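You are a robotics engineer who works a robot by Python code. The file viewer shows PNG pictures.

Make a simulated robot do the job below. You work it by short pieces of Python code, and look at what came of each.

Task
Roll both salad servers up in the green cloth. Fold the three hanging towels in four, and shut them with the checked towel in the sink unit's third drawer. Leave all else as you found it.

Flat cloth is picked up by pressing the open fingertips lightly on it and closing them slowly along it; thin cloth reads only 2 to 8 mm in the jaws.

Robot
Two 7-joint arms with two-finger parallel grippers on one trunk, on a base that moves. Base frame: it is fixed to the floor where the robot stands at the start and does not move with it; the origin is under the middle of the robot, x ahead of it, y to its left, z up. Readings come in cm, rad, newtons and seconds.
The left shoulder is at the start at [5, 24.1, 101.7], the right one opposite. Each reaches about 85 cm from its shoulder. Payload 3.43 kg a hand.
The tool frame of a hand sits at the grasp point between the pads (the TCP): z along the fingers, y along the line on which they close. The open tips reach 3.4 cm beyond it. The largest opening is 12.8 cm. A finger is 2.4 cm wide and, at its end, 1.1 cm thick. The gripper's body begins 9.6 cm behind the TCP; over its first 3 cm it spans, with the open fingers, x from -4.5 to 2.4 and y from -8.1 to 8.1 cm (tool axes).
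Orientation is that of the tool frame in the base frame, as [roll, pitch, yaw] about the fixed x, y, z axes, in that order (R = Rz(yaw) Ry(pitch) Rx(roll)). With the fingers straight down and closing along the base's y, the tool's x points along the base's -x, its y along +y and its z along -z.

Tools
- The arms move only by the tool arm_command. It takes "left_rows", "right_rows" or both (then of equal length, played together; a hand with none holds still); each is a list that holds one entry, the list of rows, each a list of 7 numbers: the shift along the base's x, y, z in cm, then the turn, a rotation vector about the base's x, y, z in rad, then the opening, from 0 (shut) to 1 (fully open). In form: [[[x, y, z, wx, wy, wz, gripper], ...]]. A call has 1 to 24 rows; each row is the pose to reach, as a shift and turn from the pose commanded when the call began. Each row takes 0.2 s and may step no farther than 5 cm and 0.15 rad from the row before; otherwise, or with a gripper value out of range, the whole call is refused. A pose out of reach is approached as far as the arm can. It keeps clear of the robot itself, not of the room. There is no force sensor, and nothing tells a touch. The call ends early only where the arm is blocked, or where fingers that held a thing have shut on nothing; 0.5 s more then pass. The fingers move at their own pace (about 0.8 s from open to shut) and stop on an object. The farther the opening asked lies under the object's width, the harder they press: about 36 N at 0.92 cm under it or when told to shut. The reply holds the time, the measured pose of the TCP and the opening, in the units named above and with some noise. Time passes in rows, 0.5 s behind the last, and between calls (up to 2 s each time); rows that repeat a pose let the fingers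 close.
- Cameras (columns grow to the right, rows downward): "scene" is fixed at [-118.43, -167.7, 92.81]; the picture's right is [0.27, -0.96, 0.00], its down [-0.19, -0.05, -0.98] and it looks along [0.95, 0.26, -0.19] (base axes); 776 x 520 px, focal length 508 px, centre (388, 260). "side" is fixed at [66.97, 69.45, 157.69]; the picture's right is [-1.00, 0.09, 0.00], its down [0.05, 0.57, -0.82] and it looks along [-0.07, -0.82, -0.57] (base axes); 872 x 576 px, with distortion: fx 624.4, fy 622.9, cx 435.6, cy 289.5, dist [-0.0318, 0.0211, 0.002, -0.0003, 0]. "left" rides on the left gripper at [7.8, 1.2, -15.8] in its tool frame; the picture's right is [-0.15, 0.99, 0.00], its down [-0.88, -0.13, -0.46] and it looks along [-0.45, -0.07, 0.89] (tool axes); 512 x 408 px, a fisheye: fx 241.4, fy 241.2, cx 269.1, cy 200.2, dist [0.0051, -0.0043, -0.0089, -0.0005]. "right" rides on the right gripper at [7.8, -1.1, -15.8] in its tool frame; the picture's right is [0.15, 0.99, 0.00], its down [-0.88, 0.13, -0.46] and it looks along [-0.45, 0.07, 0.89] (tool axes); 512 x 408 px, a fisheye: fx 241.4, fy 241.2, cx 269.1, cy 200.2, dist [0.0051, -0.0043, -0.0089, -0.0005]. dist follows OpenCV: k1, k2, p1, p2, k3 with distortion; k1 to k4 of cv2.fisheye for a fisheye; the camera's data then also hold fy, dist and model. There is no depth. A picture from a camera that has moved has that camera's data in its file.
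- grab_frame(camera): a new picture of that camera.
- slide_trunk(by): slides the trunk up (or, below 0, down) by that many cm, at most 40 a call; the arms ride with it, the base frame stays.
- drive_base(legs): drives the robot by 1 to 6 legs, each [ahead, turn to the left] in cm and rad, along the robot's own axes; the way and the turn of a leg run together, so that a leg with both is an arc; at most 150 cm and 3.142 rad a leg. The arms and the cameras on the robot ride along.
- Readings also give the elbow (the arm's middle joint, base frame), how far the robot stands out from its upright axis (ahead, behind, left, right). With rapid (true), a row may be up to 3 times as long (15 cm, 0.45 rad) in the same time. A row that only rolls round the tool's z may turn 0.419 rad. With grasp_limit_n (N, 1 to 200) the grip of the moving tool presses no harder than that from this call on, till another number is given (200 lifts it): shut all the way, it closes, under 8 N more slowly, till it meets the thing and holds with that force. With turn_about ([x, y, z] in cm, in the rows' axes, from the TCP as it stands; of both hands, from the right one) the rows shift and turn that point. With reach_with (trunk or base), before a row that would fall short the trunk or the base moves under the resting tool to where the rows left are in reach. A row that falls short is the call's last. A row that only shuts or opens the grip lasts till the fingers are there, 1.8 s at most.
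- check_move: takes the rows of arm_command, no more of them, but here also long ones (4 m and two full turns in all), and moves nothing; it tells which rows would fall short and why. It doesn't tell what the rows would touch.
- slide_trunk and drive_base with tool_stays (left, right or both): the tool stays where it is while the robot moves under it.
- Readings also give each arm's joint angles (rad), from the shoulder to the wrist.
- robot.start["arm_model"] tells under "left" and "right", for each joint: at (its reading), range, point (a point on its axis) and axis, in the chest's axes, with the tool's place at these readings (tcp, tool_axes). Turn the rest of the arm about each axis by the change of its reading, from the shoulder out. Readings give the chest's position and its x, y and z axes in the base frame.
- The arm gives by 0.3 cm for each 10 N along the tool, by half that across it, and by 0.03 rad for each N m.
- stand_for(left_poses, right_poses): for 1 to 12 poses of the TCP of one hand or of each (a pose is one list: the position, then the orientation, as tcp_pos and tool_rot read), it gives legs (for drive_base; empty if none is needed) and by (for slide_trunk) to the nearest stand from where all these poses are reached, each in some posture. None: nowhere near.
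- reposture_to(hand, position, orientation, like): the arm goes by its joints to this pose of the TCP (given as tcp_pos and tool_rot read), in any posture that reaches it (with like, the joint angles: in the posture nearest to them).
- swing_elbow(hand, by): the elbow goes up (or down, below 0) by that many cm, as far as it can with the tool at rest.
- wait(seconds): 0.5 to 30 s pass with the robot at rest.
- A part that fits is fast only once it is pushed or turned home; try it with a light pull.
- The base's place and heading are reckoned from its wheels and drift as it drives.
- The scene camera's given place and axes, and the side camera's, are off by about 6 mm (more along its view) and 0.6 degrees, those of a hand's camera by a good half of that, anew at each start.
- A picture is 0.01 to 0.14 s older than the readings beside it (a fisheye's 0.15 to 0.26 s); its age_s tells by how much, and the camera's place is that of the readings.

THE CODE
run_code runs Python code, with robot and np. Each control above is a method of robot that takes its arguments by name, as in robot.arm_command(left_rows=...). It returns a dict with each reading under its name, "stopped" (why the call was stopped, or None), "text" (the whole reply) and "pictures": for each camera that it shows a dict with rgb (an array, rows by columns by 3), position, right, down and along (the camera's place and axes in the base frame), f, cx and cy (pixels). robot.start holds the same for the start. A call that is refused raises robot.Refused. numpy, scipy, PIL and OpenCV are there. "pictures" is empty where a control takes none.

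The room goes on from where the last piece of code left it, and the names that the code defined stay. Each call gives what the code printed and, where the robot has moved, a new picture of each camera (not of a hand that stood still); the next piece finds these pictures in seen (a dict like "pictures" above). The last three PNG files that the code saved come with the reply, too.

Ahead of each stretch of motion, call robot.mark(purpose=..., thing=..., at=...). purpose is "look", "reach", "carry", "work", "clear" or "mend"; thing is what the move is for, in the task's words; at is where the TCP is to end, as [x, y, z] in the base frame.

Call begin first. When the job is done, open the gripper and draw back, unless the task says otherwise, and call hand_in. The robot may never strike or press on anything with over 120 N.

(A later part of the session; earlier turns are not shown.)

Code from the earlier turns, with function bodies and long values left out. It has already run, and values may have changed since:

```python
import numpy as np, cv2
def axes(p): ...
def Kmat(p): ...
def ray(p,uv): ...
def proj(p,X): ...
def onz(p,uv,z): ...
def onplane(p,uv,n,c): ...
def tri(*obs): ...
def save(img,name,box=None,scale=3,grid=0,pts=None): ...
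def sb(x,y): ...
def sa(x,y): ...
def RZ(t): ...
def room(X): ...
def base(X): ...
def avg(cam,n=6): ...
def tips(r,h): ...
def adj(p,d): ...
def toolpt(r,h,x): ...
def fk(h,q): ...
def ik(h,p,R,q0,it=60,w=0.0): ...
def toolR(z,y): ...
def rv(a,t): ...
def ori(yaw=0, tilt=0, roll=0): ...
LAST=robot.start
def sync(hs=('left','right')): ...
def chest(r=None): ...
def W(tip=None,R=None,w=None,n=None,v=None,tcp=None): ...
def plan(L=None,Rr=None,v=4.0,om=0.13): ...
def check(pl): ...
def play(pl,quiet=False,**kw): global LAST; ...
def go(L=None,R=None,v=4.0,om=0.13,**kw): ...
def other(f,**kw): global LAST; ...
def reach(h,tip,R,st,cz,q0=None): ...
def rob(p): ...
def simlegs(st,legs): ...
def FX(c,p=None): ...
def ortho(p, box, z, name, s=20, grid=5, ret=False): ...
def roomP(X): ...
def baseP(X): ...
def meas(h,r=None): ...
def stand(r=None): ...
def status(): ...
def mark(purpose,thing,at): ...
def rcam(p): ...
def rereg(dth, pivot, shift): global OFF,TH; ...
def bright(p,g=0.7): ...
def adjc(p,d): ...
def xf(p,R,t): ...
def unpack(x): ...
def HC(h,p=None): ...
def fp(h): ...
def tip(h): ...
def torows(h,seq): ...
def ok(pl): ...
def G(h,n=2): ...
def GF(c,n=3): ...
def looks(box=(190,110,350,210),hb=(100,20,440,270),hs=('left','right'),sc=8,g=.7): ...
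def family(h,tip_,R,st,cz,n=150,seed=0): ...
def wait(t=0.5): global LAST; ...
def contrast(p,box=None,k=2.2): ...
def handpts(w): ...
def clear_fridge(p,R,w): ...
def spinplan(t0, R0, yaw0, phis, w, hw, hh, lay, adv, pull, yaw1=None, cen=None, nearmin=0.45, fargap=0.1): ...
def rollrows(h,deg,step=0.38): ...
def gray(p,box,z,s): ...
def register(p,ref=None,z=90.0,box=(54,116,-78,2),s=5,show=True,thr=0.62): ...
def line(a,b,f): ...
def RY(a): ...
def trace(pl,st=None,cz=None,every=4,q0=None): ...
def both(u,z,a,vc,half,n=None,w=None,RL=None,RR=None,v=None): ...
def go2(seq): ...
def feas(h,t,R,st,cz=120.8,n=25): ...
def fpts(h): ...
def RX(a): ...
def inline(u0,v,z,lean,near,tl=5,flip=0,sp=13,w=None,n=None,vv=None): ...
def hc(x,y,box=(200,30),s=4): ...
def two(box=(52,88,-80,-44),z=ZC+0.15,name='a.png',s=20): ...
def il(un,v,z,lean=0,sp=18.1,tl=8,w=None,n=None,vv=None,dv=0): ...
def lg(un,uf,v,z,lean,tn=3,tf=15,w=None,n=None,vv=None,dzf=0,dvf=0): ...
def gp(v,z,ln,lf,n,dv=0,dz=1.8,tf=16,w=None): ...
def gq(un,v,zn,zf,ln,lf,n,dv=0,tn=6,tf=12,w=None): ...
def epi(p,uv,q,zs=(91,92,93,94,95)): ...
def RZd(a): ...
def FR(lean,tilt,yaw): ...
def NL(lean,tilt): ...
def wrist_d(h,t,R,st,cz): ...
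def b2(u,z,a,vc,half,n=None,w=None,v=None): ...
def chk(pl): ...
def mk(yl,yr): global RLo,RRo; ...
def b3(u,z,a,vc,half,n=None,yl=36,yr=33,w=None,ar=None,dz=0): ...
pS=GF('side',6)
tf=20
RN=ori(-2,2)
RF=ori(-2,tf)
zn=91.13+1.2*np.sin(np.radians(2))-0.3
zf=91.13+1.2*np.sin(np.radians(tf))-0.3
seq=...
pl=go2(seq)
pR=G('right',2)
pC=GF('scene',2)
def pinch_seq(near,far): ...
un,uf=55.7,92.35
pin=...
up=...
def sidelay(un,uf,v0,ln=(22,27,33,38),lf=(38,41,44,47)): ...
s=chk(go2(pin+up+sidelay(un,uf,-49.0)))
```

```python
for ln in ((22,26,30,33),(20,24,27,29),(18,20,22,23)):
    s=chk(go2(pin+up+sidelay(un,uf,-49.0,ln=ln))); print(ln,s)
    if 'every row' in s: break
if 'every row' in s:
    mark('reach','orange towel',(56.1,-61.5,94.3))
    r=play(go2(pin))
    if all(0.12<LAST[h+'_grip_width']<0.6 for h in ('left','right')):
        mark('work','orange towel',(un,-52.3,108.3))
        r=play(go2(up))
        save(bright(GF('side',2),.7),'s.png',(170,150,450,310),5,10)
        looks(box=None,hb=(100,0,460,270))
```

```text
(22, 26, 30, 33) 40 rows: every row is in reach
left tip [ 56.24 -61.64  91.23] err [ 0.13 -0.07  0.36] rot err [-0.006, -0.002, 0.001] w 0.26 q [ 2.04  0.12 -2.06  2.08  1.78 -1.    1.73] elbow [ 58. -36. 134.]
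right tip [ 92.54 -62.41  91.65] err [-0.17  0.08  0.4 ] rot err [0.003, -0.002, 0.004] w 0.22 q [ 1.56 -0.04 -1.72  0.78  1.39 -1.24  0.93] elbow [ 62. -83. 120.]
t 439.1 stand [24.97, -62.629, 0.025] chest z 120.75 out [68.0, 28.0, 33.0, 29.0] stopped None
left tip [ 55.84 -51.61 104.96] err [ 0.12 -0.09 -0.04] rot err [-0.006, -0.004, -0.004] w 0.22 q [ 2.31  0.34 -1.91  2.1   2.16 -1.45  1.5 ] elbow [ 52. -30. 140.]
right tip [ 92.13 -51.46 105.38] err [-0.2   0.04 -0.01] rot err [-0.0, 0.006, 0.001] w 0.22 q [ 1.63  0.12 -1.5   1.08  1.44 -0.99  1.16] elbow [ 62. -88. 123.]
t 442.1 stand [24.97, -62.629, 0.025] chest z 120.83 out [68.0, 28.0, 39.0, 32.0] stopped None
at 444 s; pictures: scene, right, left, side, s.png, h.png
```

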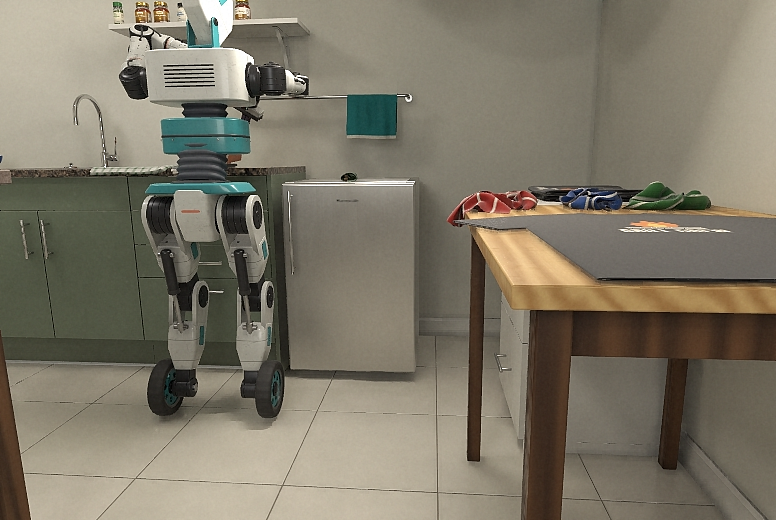

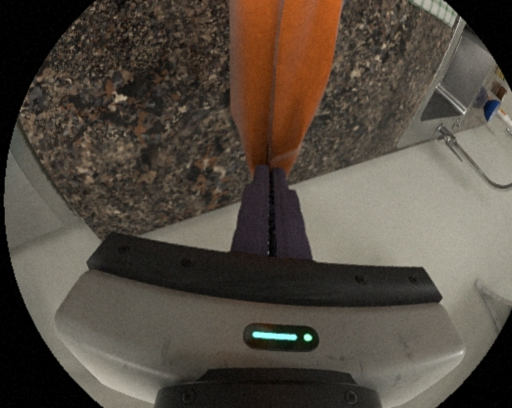

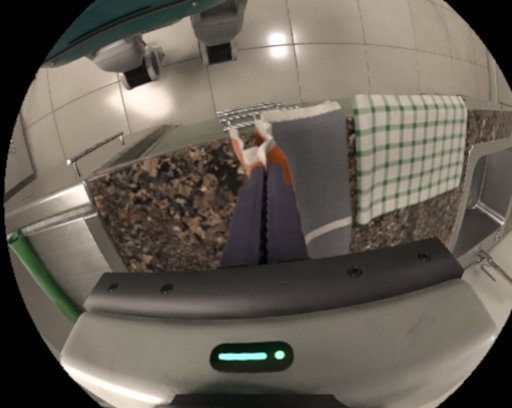

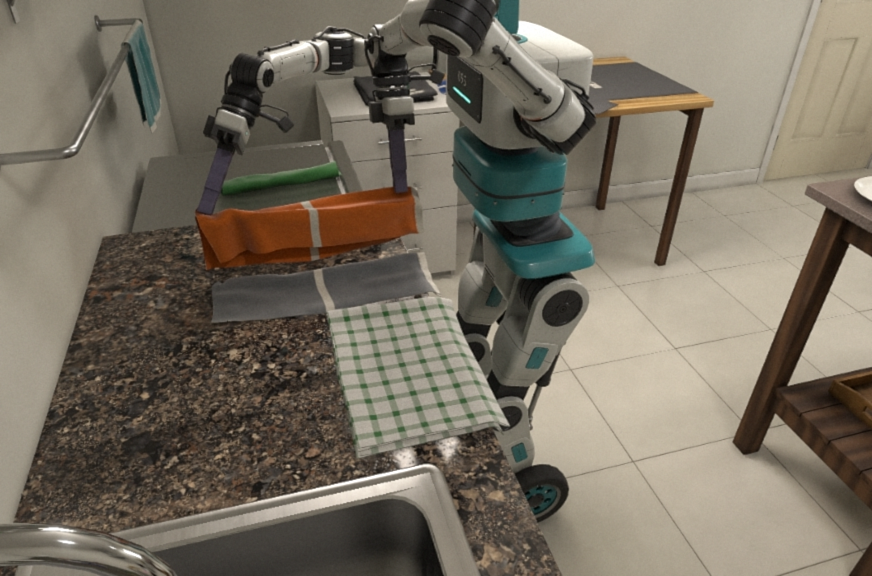

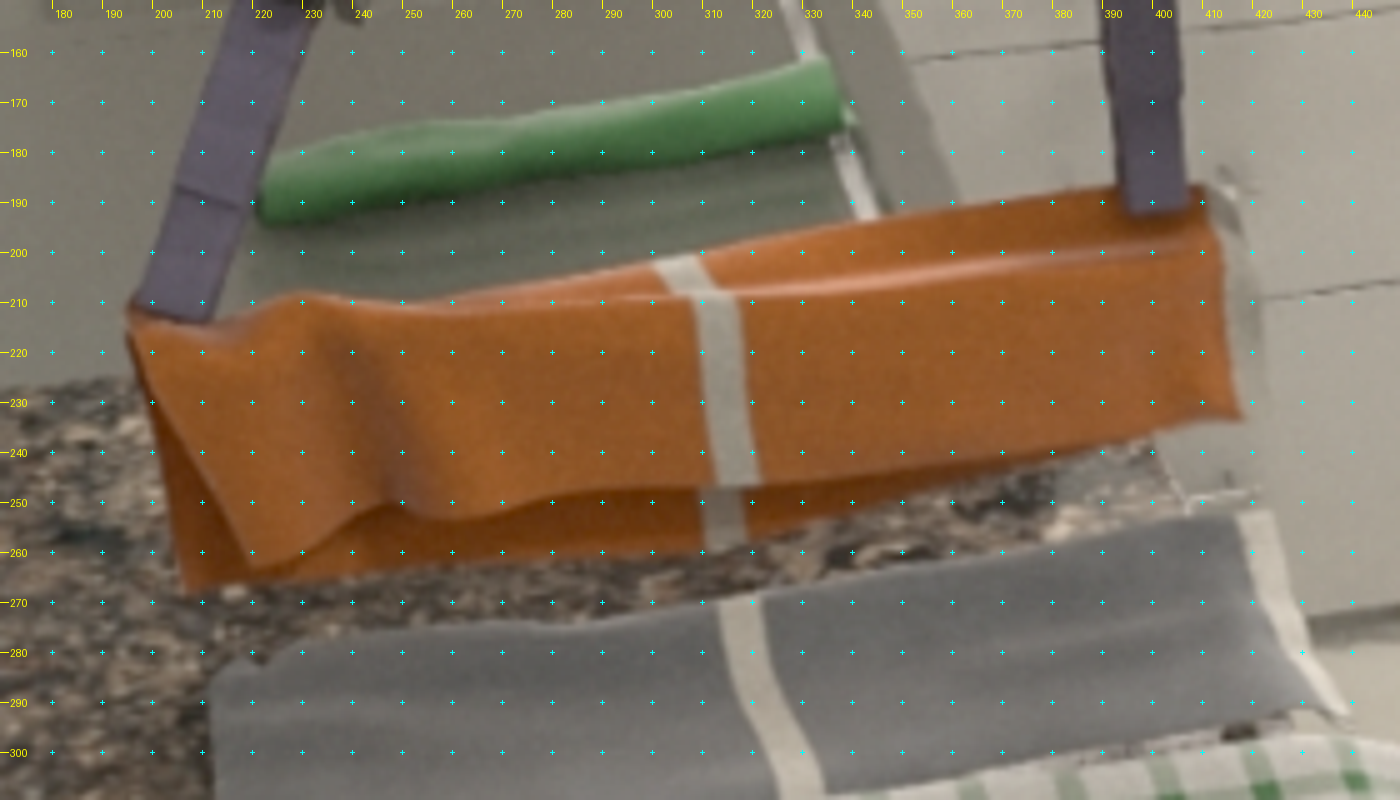

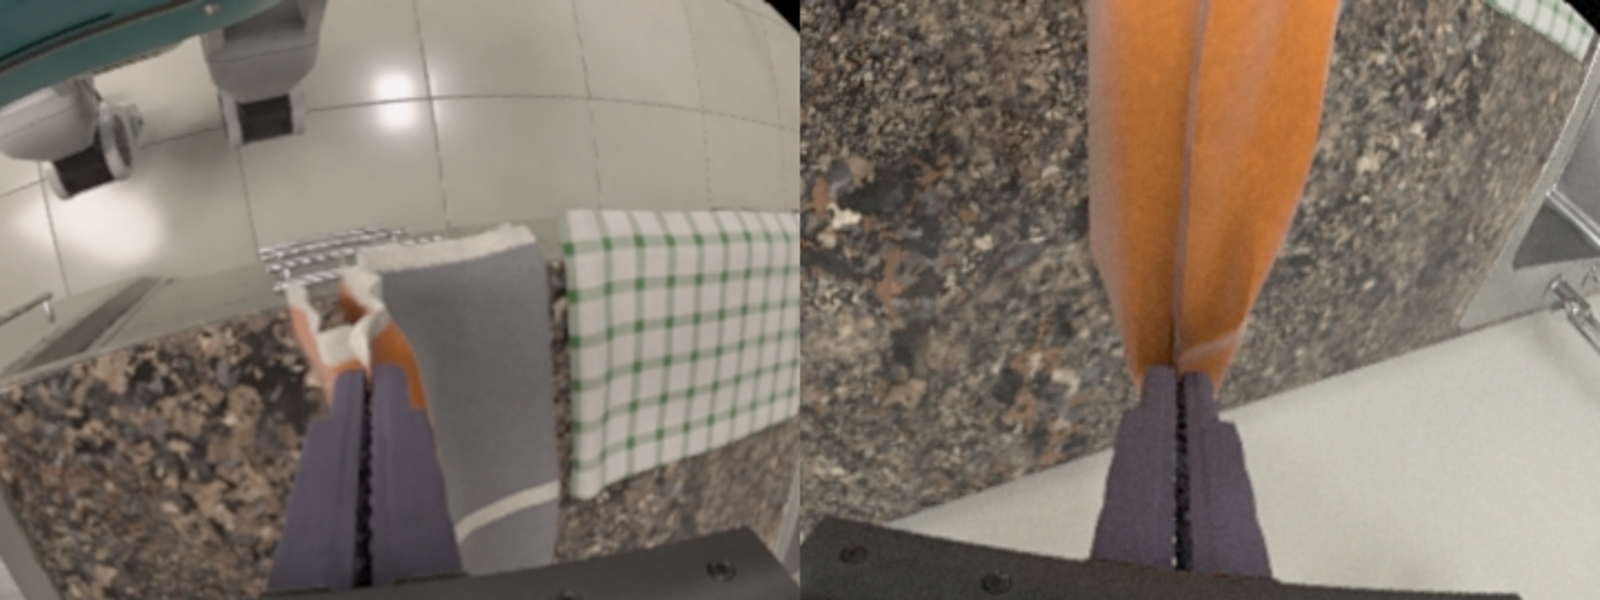

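```python
un,uf=55.8,91.7
pl=go2([(W((un,-50.5,105),RX(14)@ori(0,0),n=3),W((uf,-50.5,105.4),RX(31)@ori(0,24),n=3)),(W(n=2),W(n=2))]); print(chk(pl))
mark('work','orange towel',(un,-51.3,108.3))
r=play(pl)
save(bright(GF('side',2),.7),'s.png',(170,150,450,310),5,10)
looks(box=None,hb=(100,0,460,270))
```

```text
5 rows: every row is in reach
left tip [ 55.82 -50.56 104.99] err [ 0.01 -0.07 -0.01] rot err [0.001, -0.002, -0.004] w 0.22 q [ 2.32  0.37 -1.92  2.11  2.15 -1.46  1.49] elbow [ 52. -29. 140.]
right tip [ 91.65 -50.48 105.41] err [-0.03  0.01  0.02] rot err [0.002, 0.005, 0.002] w 0.22 q [ 1.63  0.07 -1.47  1.    1.5  -1.03  1.09] elbow [ 62. -86. 123.]
t 445.0 stand [24.97, -62.629, 0.025] chest z 120.83 out [68.0, 28.0, 40.0, 31.0] stopped None
at 446 s; pictures: scene, right, left, side, s.png, h.png
```

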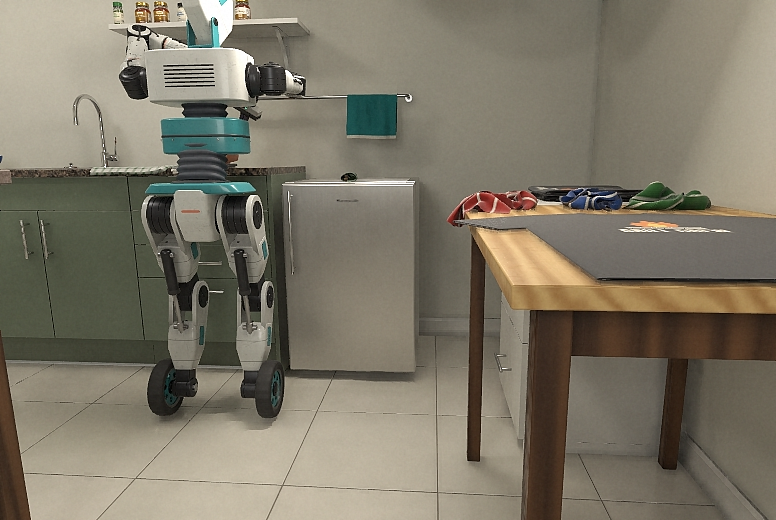

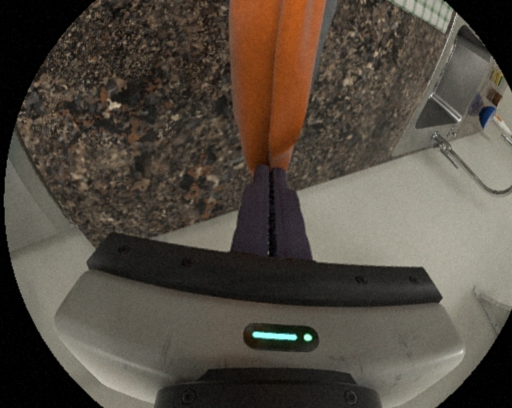

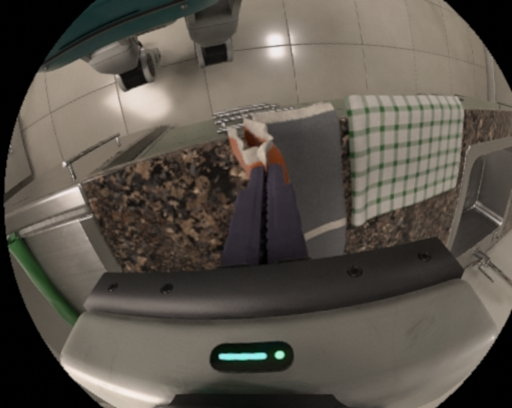

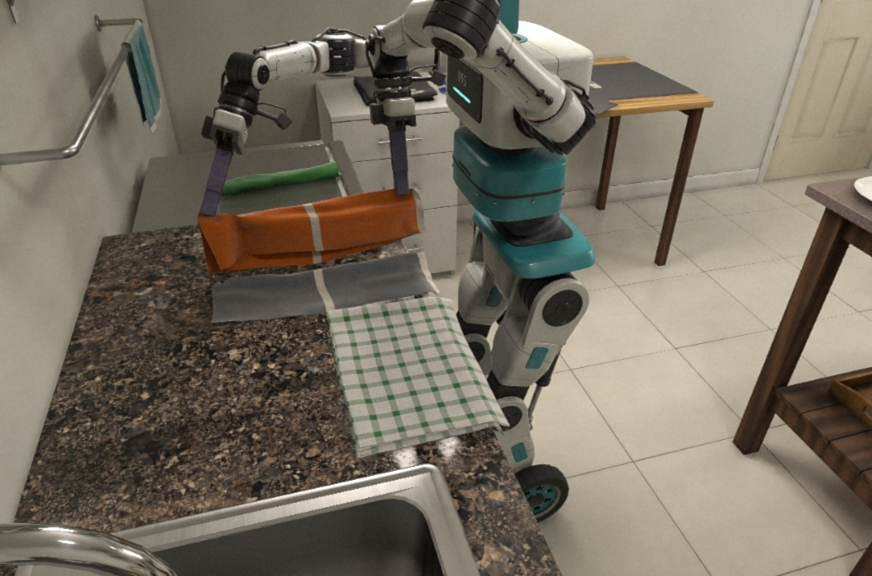

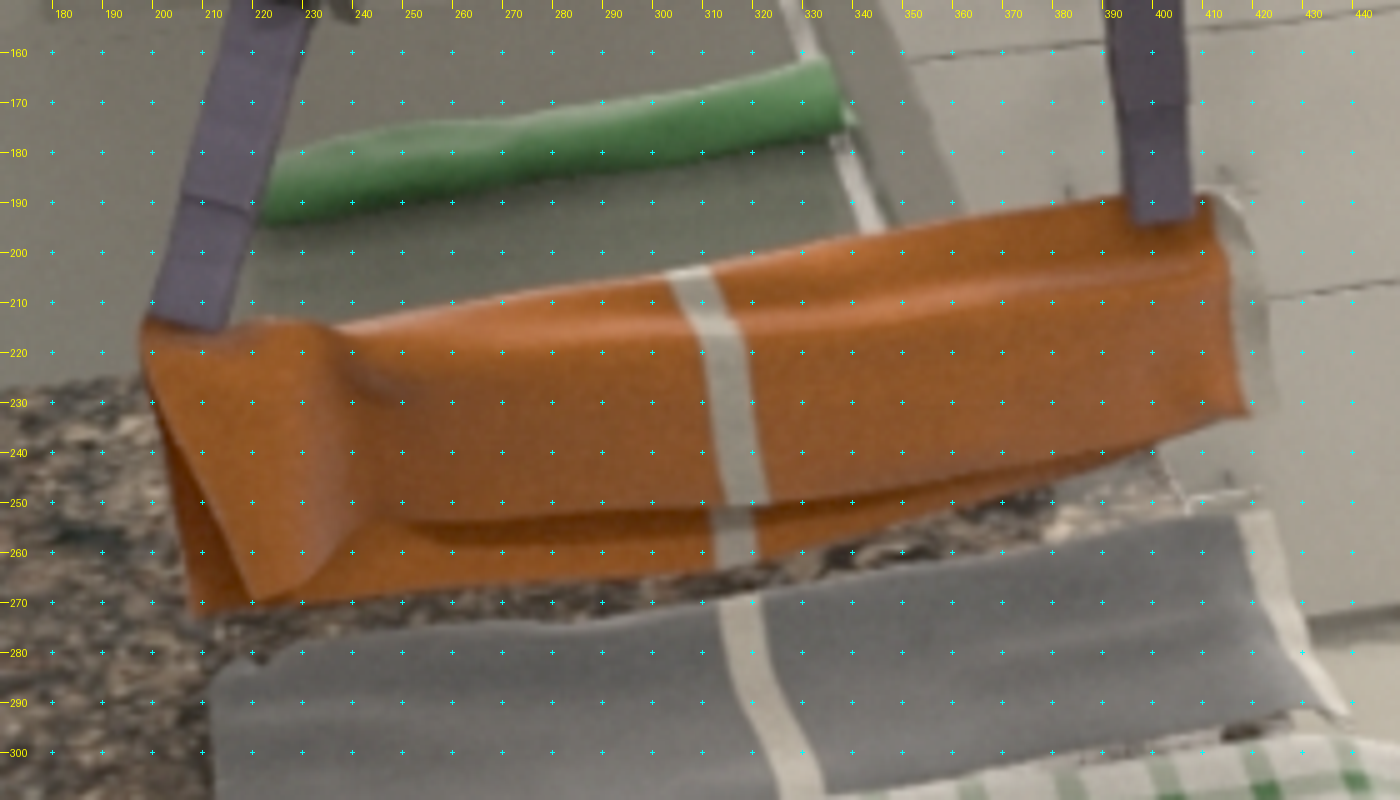

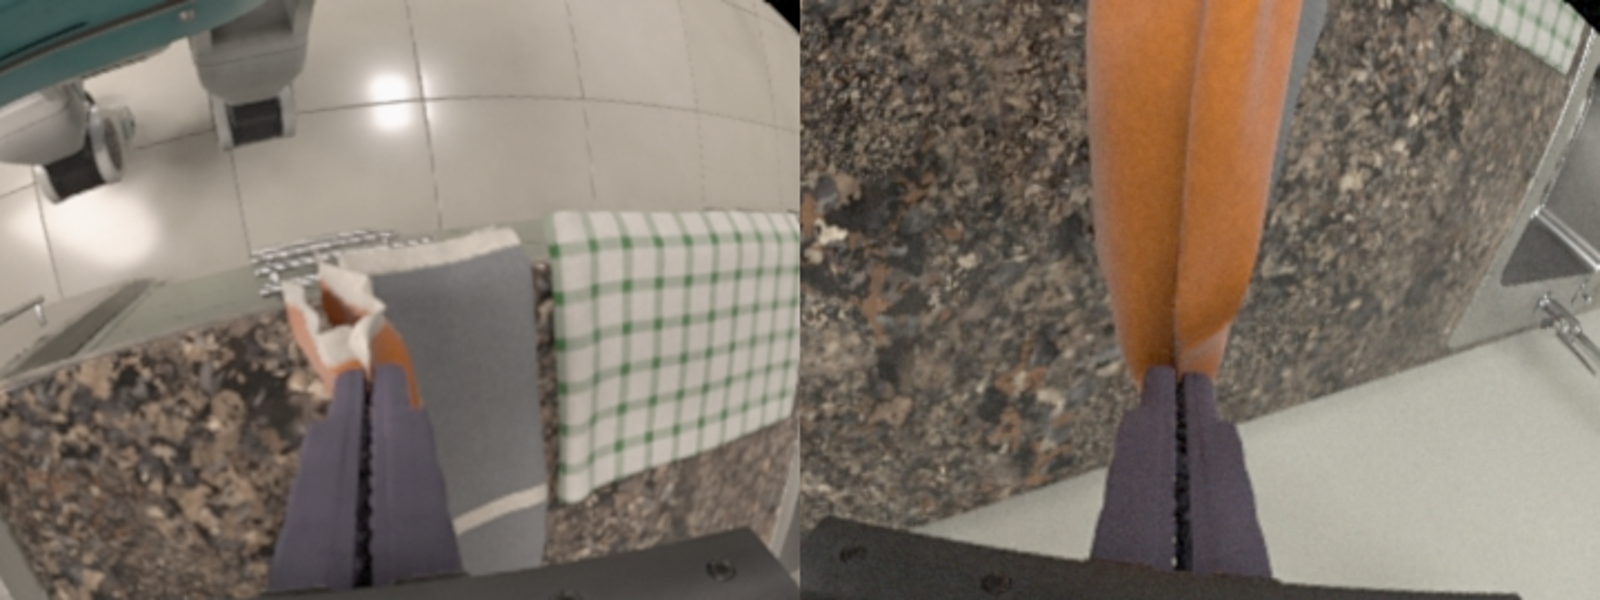

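```python
un,uf=55.8,91.4
lay=sidelay(un,uf,-49.0,ln=(22,26,30,33))+[(W(n=1),W(n=1))]
pl=go2(lay); print(chk(pl))
mark('work','orange towel',(un,-63,95.4))
r=play(pl)
pS=GF('side',4); pL=G('left',4); pR=G('right',4)
save(bright(pS,.7),'s.png',(190,195,450,305),6,10)
ortho(pL,(46,76,-72,-44),91.3,'a.png',s=30)
ortho(pR,(66,102,-72,-44),91.3,'b.png',s=30)
```

```text
15 rows: every row is in reach
left tip [ 55.8  -61.16  92.63] err [ 0.01 -0.04  0.04] rot err [-0.005, 0.002, 0.003] w 0.22 q [ 1.83 -0.28 -1.95  1.59  1.93 -1.7   1.72] elbow [ 59. -48. 128.]
right tip [ 91.4  -61.24  92.97] err [-0.   -0.05 -0.03] rot err [0.0, -0.002, 0.002] w 0.22 q [ 1.25  0.48 -1.37  1.24  1.66 -0.69  0.75] elbow [ 58. -99. 112.]
t 449.6 stand [24.972, -62.619, 0.025] chest z 120.77 out [67.0, 28.0, 30.0, 44.0] stopped None
at 450 s; pictures: scene, right, left, side, s.png, a.png, b.png
```

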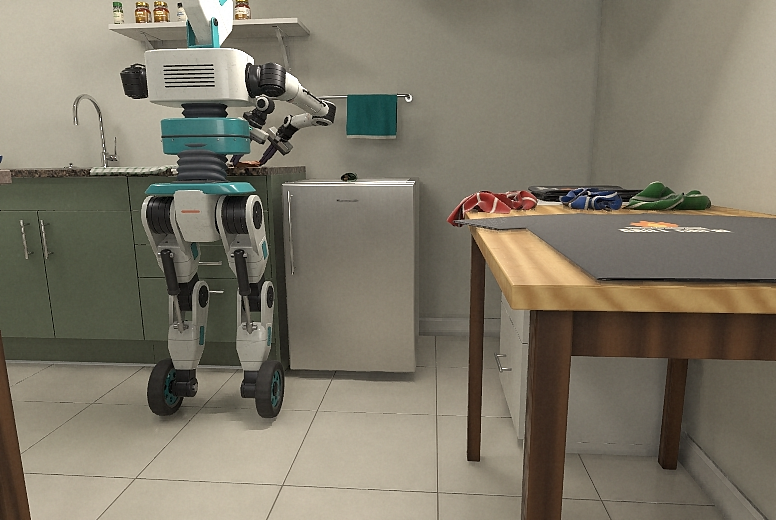

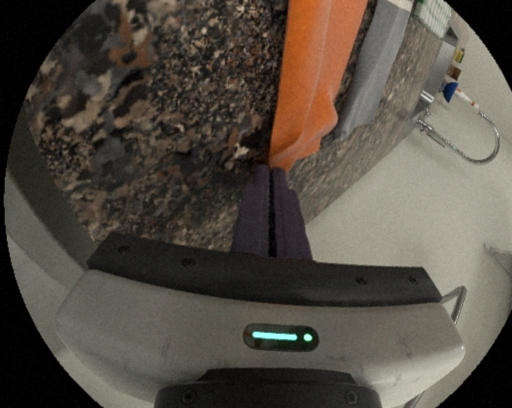

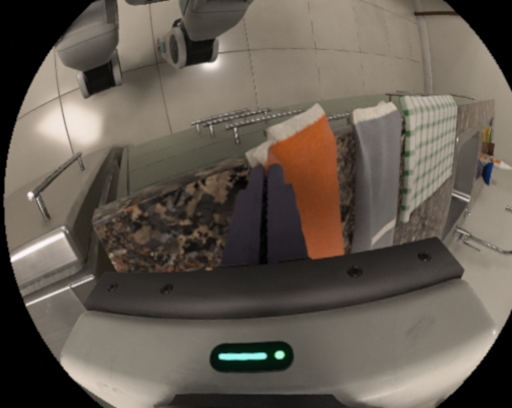

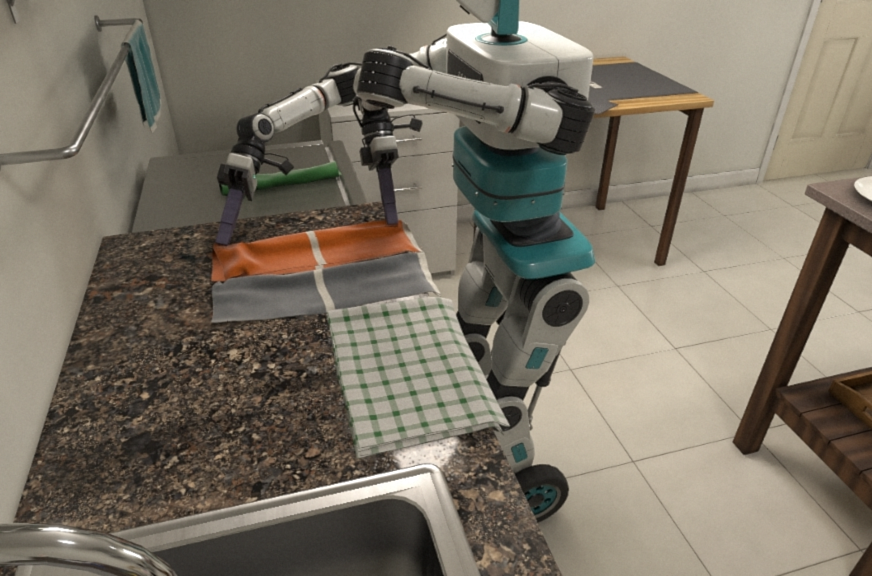

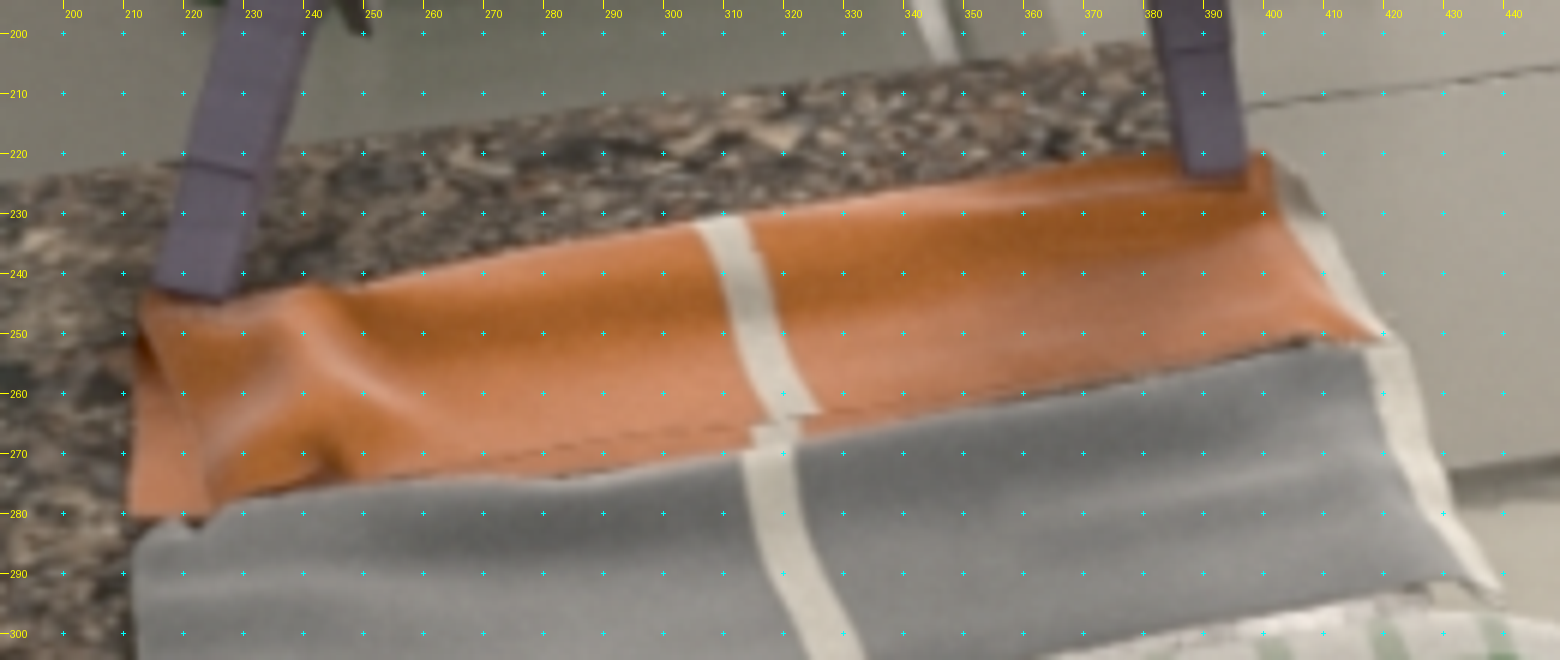

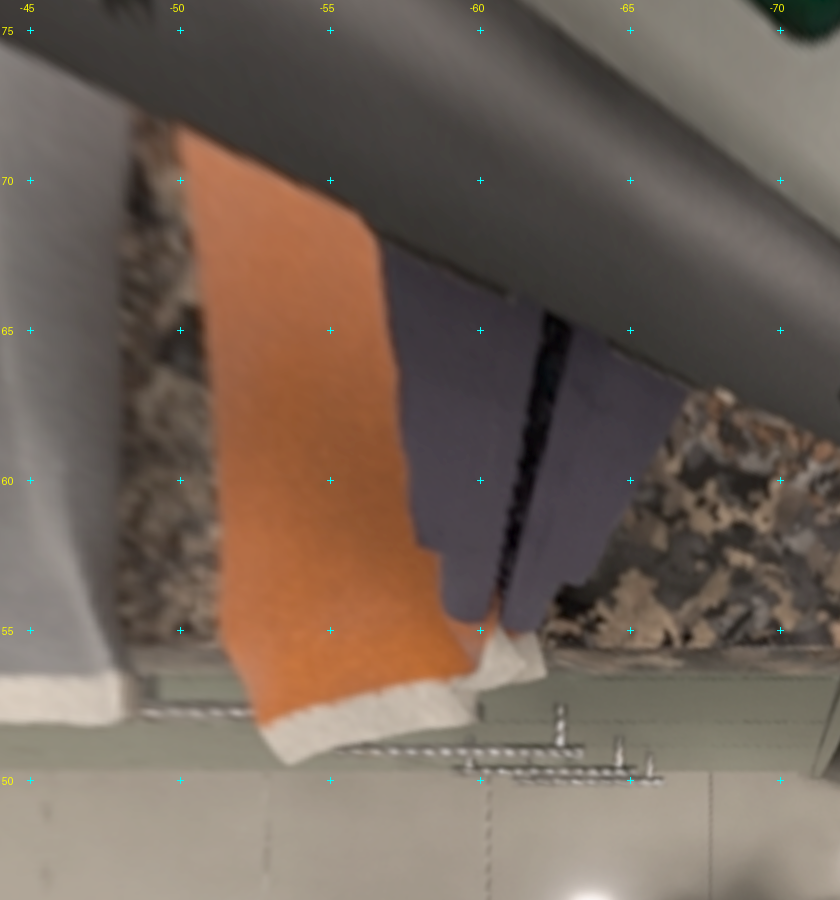

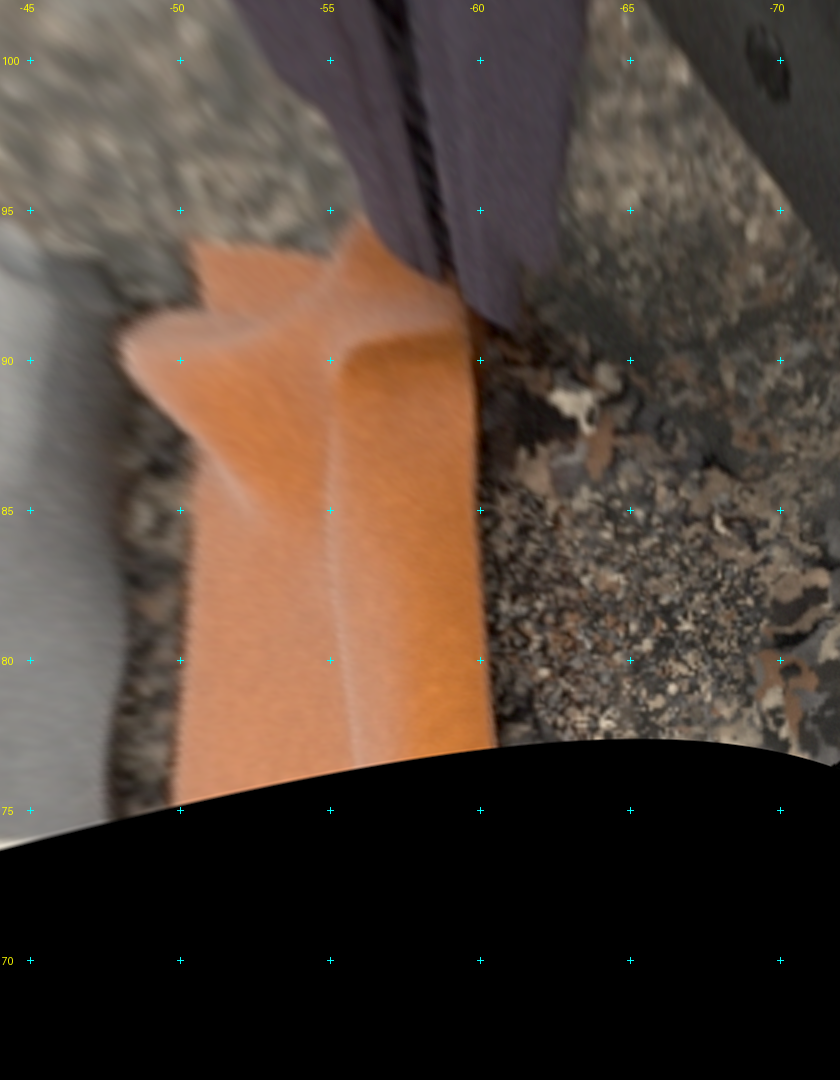

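```python
seq=[(W((un,-60.9,92.9),w=1.8,n=3),W((uf,-60.9,93.3),w=1.8,n=3)),
     (W((un,-64.2,97),RX(28)@ori(0,0),n=3),W((uf-1,-65.3,97),RX(43)@ori(0,24),n=3)),
     (W((57,-63,102),RX(8)@ori(0,6),n=4),W((88,-66,102),RX(15)@ori(0,26),n=4)),(W(n=1),W(n=1))]
pl=go2(seq); print(chk(pl))
mark('clear','orange towel',(57,-63.5,105.3))
r=play(pl)
pS=GF('side',4); pL=G('left',4); pR=G('right',4)
save(bright(pS,.7),'s.png',(190,195,450,305),6,10)
ortho(pL,(46,80,-72,-44),91.3,'a.png',s=30)
ortho(pR,(66,102,-72,-44),91.3,'b.png',s=30)
```

```text
11 rows: every row is in reach
left tip [ 56.98 -63.   102.03] err [-0.02  0.01  0.03] rot err [-0.003, -0.001, -0.001] w 1.8 q [ 1.99  0.09 -1.66  1.94  1.88 -1.54  1.77] elbow [ 58. -37. 133.]
right tip [ 88.   -66.03 102.02] err [ 0.02 -0.02  0.03] rot err [-0.001, 0.004, -0.003] w 1.78 q [ 1.68  0.44 -1.58  1.48  1.37 -1.19  1.18] elbow [ 60. -98. 124.]
t 452.3 stand [24.97, -62.629, 0.025] chest z 120.86 out [64.0, 28.0, 31.0, 42.0] stopped None
at 452 s; pictures: scene, right, left, side, s.png, a.png, b.png
```

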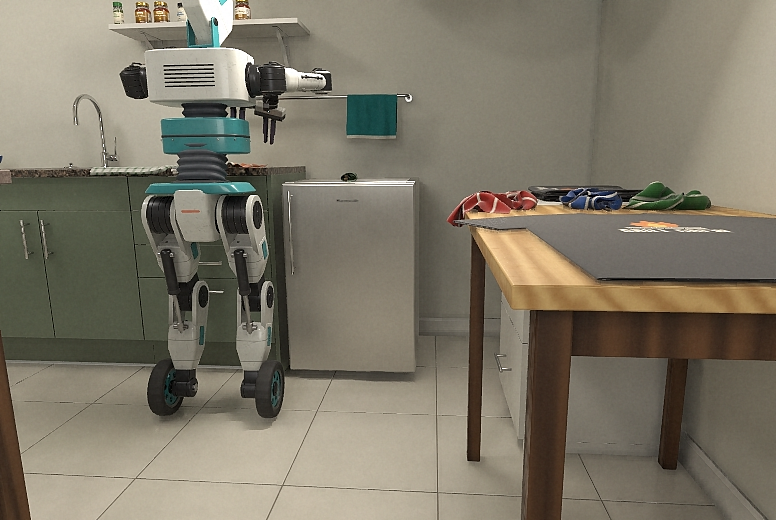

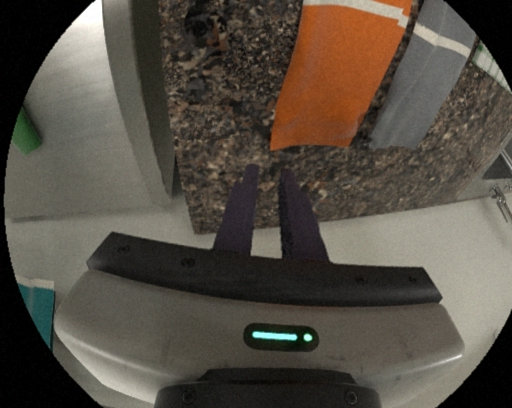

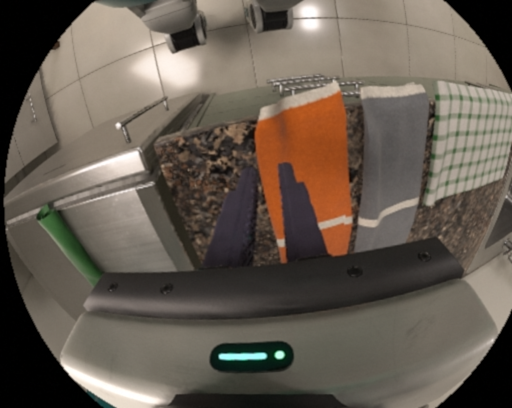

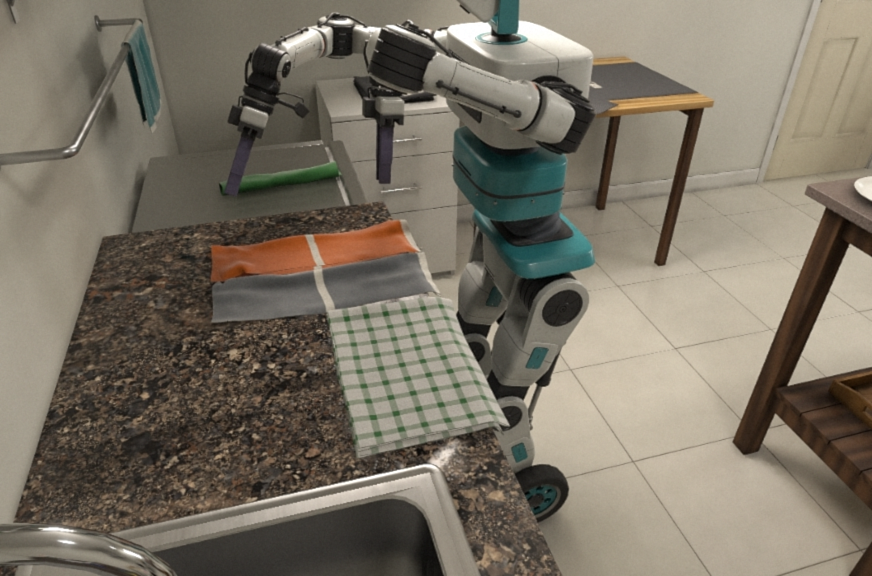

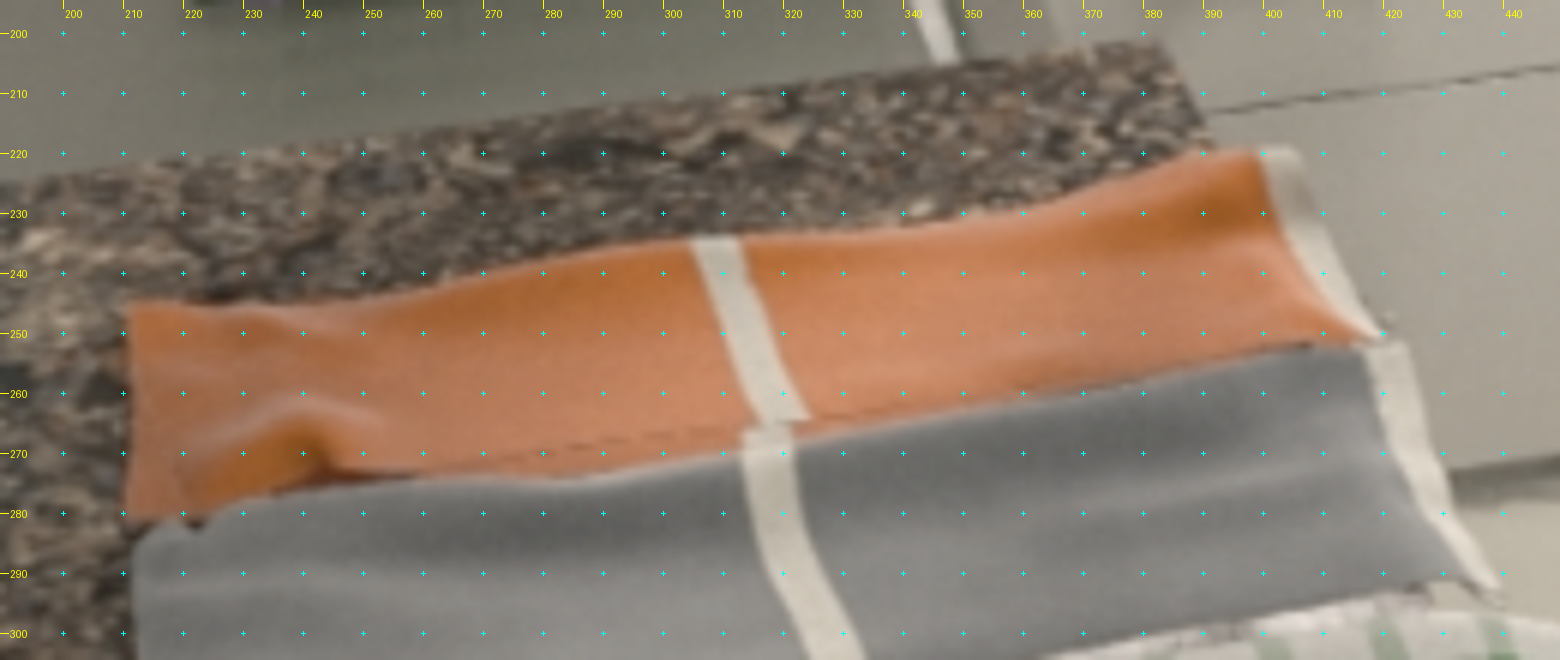

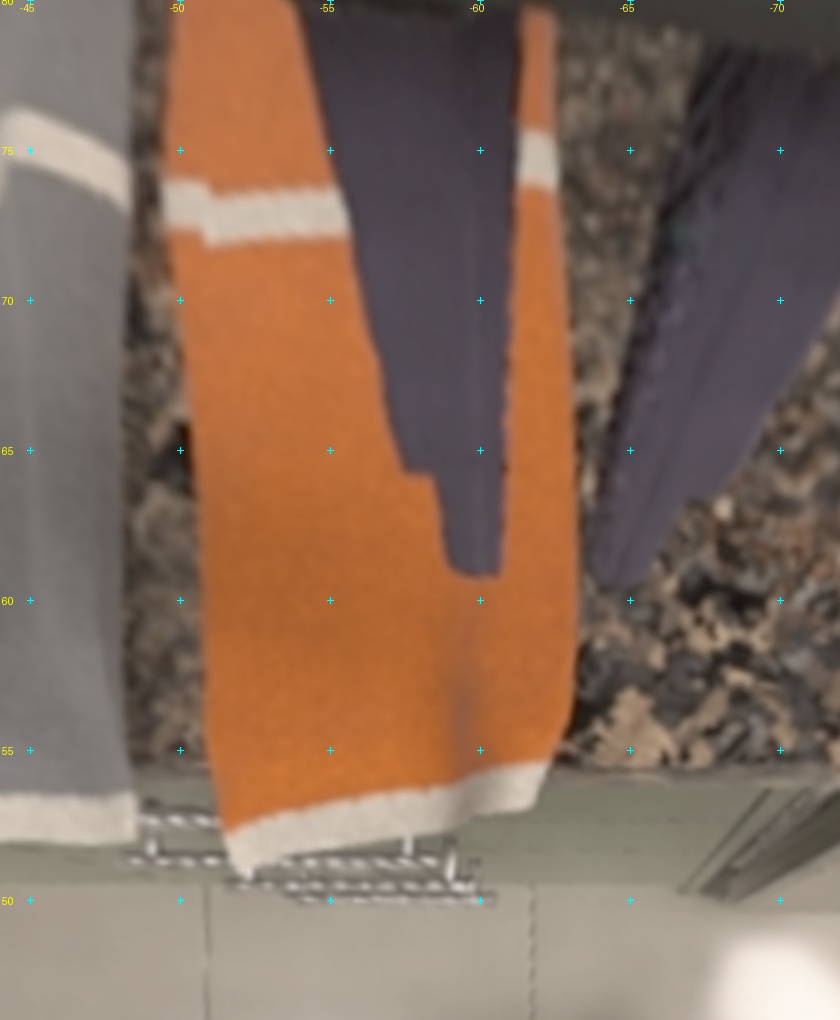

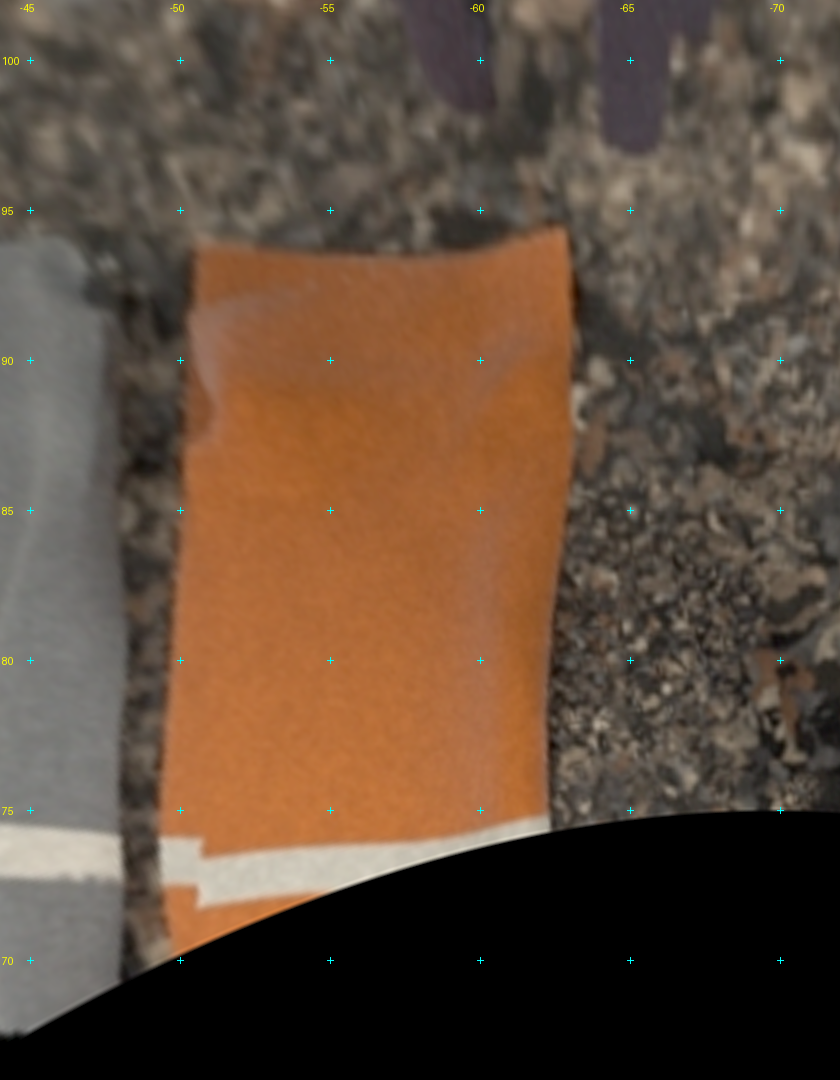

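```python
st=stand()
legs=[[0,-1.70],[39,0],[7.5,1.675]]
P=simlegs(st,legs); print(np.round(P[[49,99,149]],2))
print('min dist to handle',np.min(np.hypot(P[:,0]-51.9,P[:,1]+84.6)))
save(bright(GF('side'),.8),'s.png',(300,40,740,300),3.4,20)
```

```text
[[  24.97  -62.63   -1.68]
 [  20.9  -101.42   -1.68]
 [  25.35 -106.36   -0.  ]]
min dist to handle 29.077806447988564
at 452 s; pictures: s.png
```

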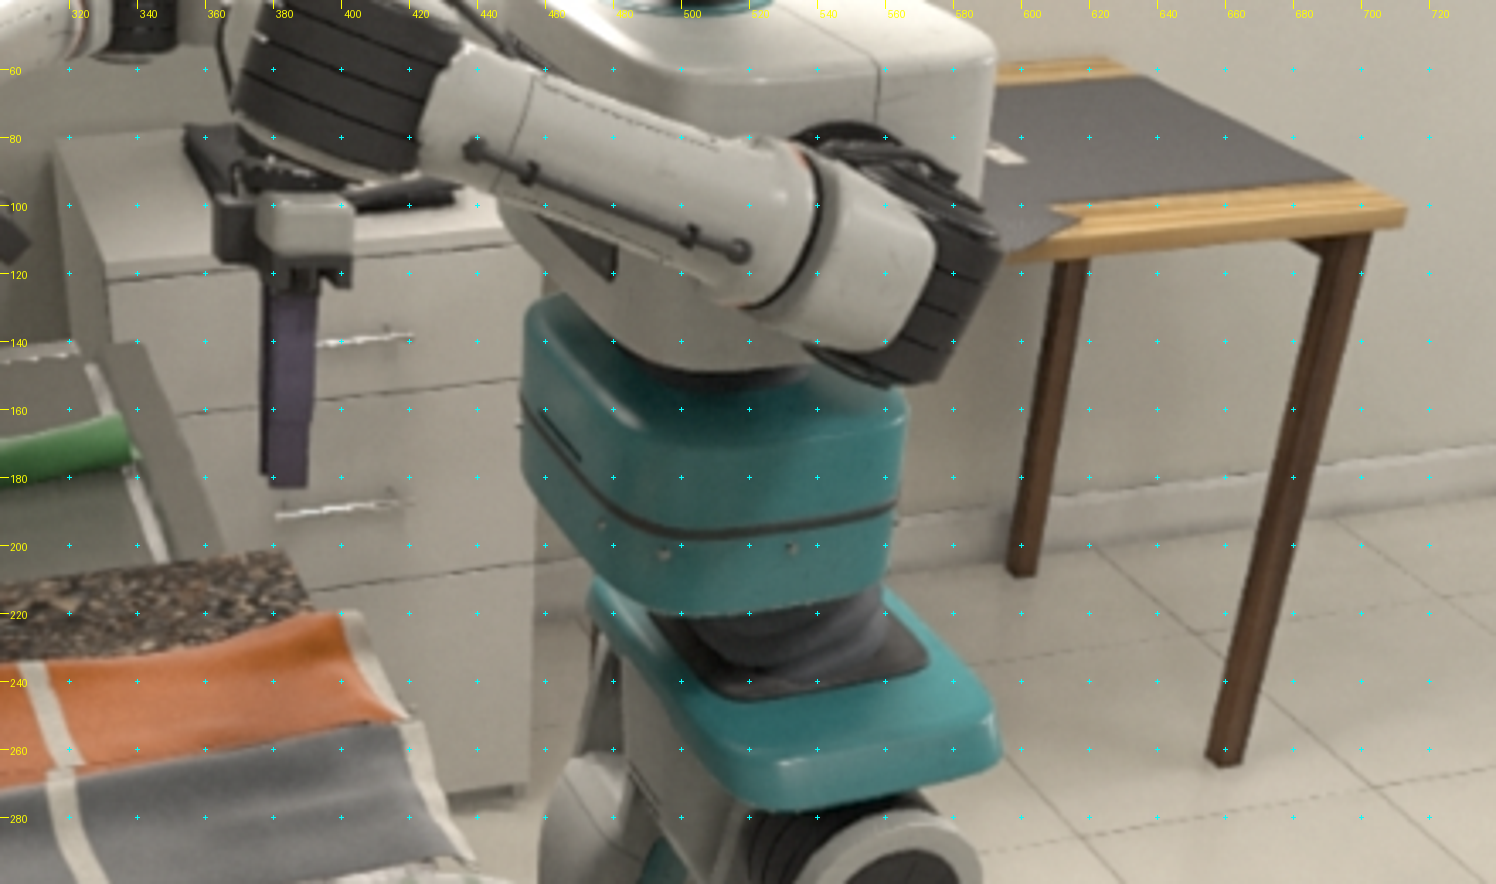

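```python
mark('reach','teal towel',(98,-100,105.5))
r=other(robot.drive_base,legs=legs)
print(r['text'][:300])
looks(box=None,hb=(0,0,512,408))
```

```text
left tip [  57.21 -105.63  102.01] err [0. 0. 0.] rot err [0.0, 0.0, 0.0] w 1.8 q [ 1.99  0.09 -1.66  1.93  1.88 -1.54  1.77] elbow [ 58. -80. 133.]
right tip [  88.29 -107.89  101.98] err [0. 0. 0.] rot err [0.0, 0.0, 0.0] w 1.78 q [ 1.68  0.44 -1.58  1.48  1.37 -1.19  1.18] elbow [  61. -140.  124.]
t 462.9 stand [25.78, -106.316, 0.047] chest z 120.86 out [64.0, 28.0, 30.0, 42.0] stopped None
time: 462.9
left_tcp_pos: [72.7, -93.54, 105.36]
left_tool_rot: [3.002, 0.103, -2.937]
left_grip_width: 1.8
left_joint angles: [1.991, 0.086, -1.655, 1.934, 1.876, -1.541, 1.77]
left_elbow: [68.5, -67.6, 133.4]
right_tcp_pos: [102.59, -90.21, 104.94]
right_tool_rot: [2.854, 0.435, -3.049]
right_grip
at 463 s; pictures: scene, right, left, side, h.png
```

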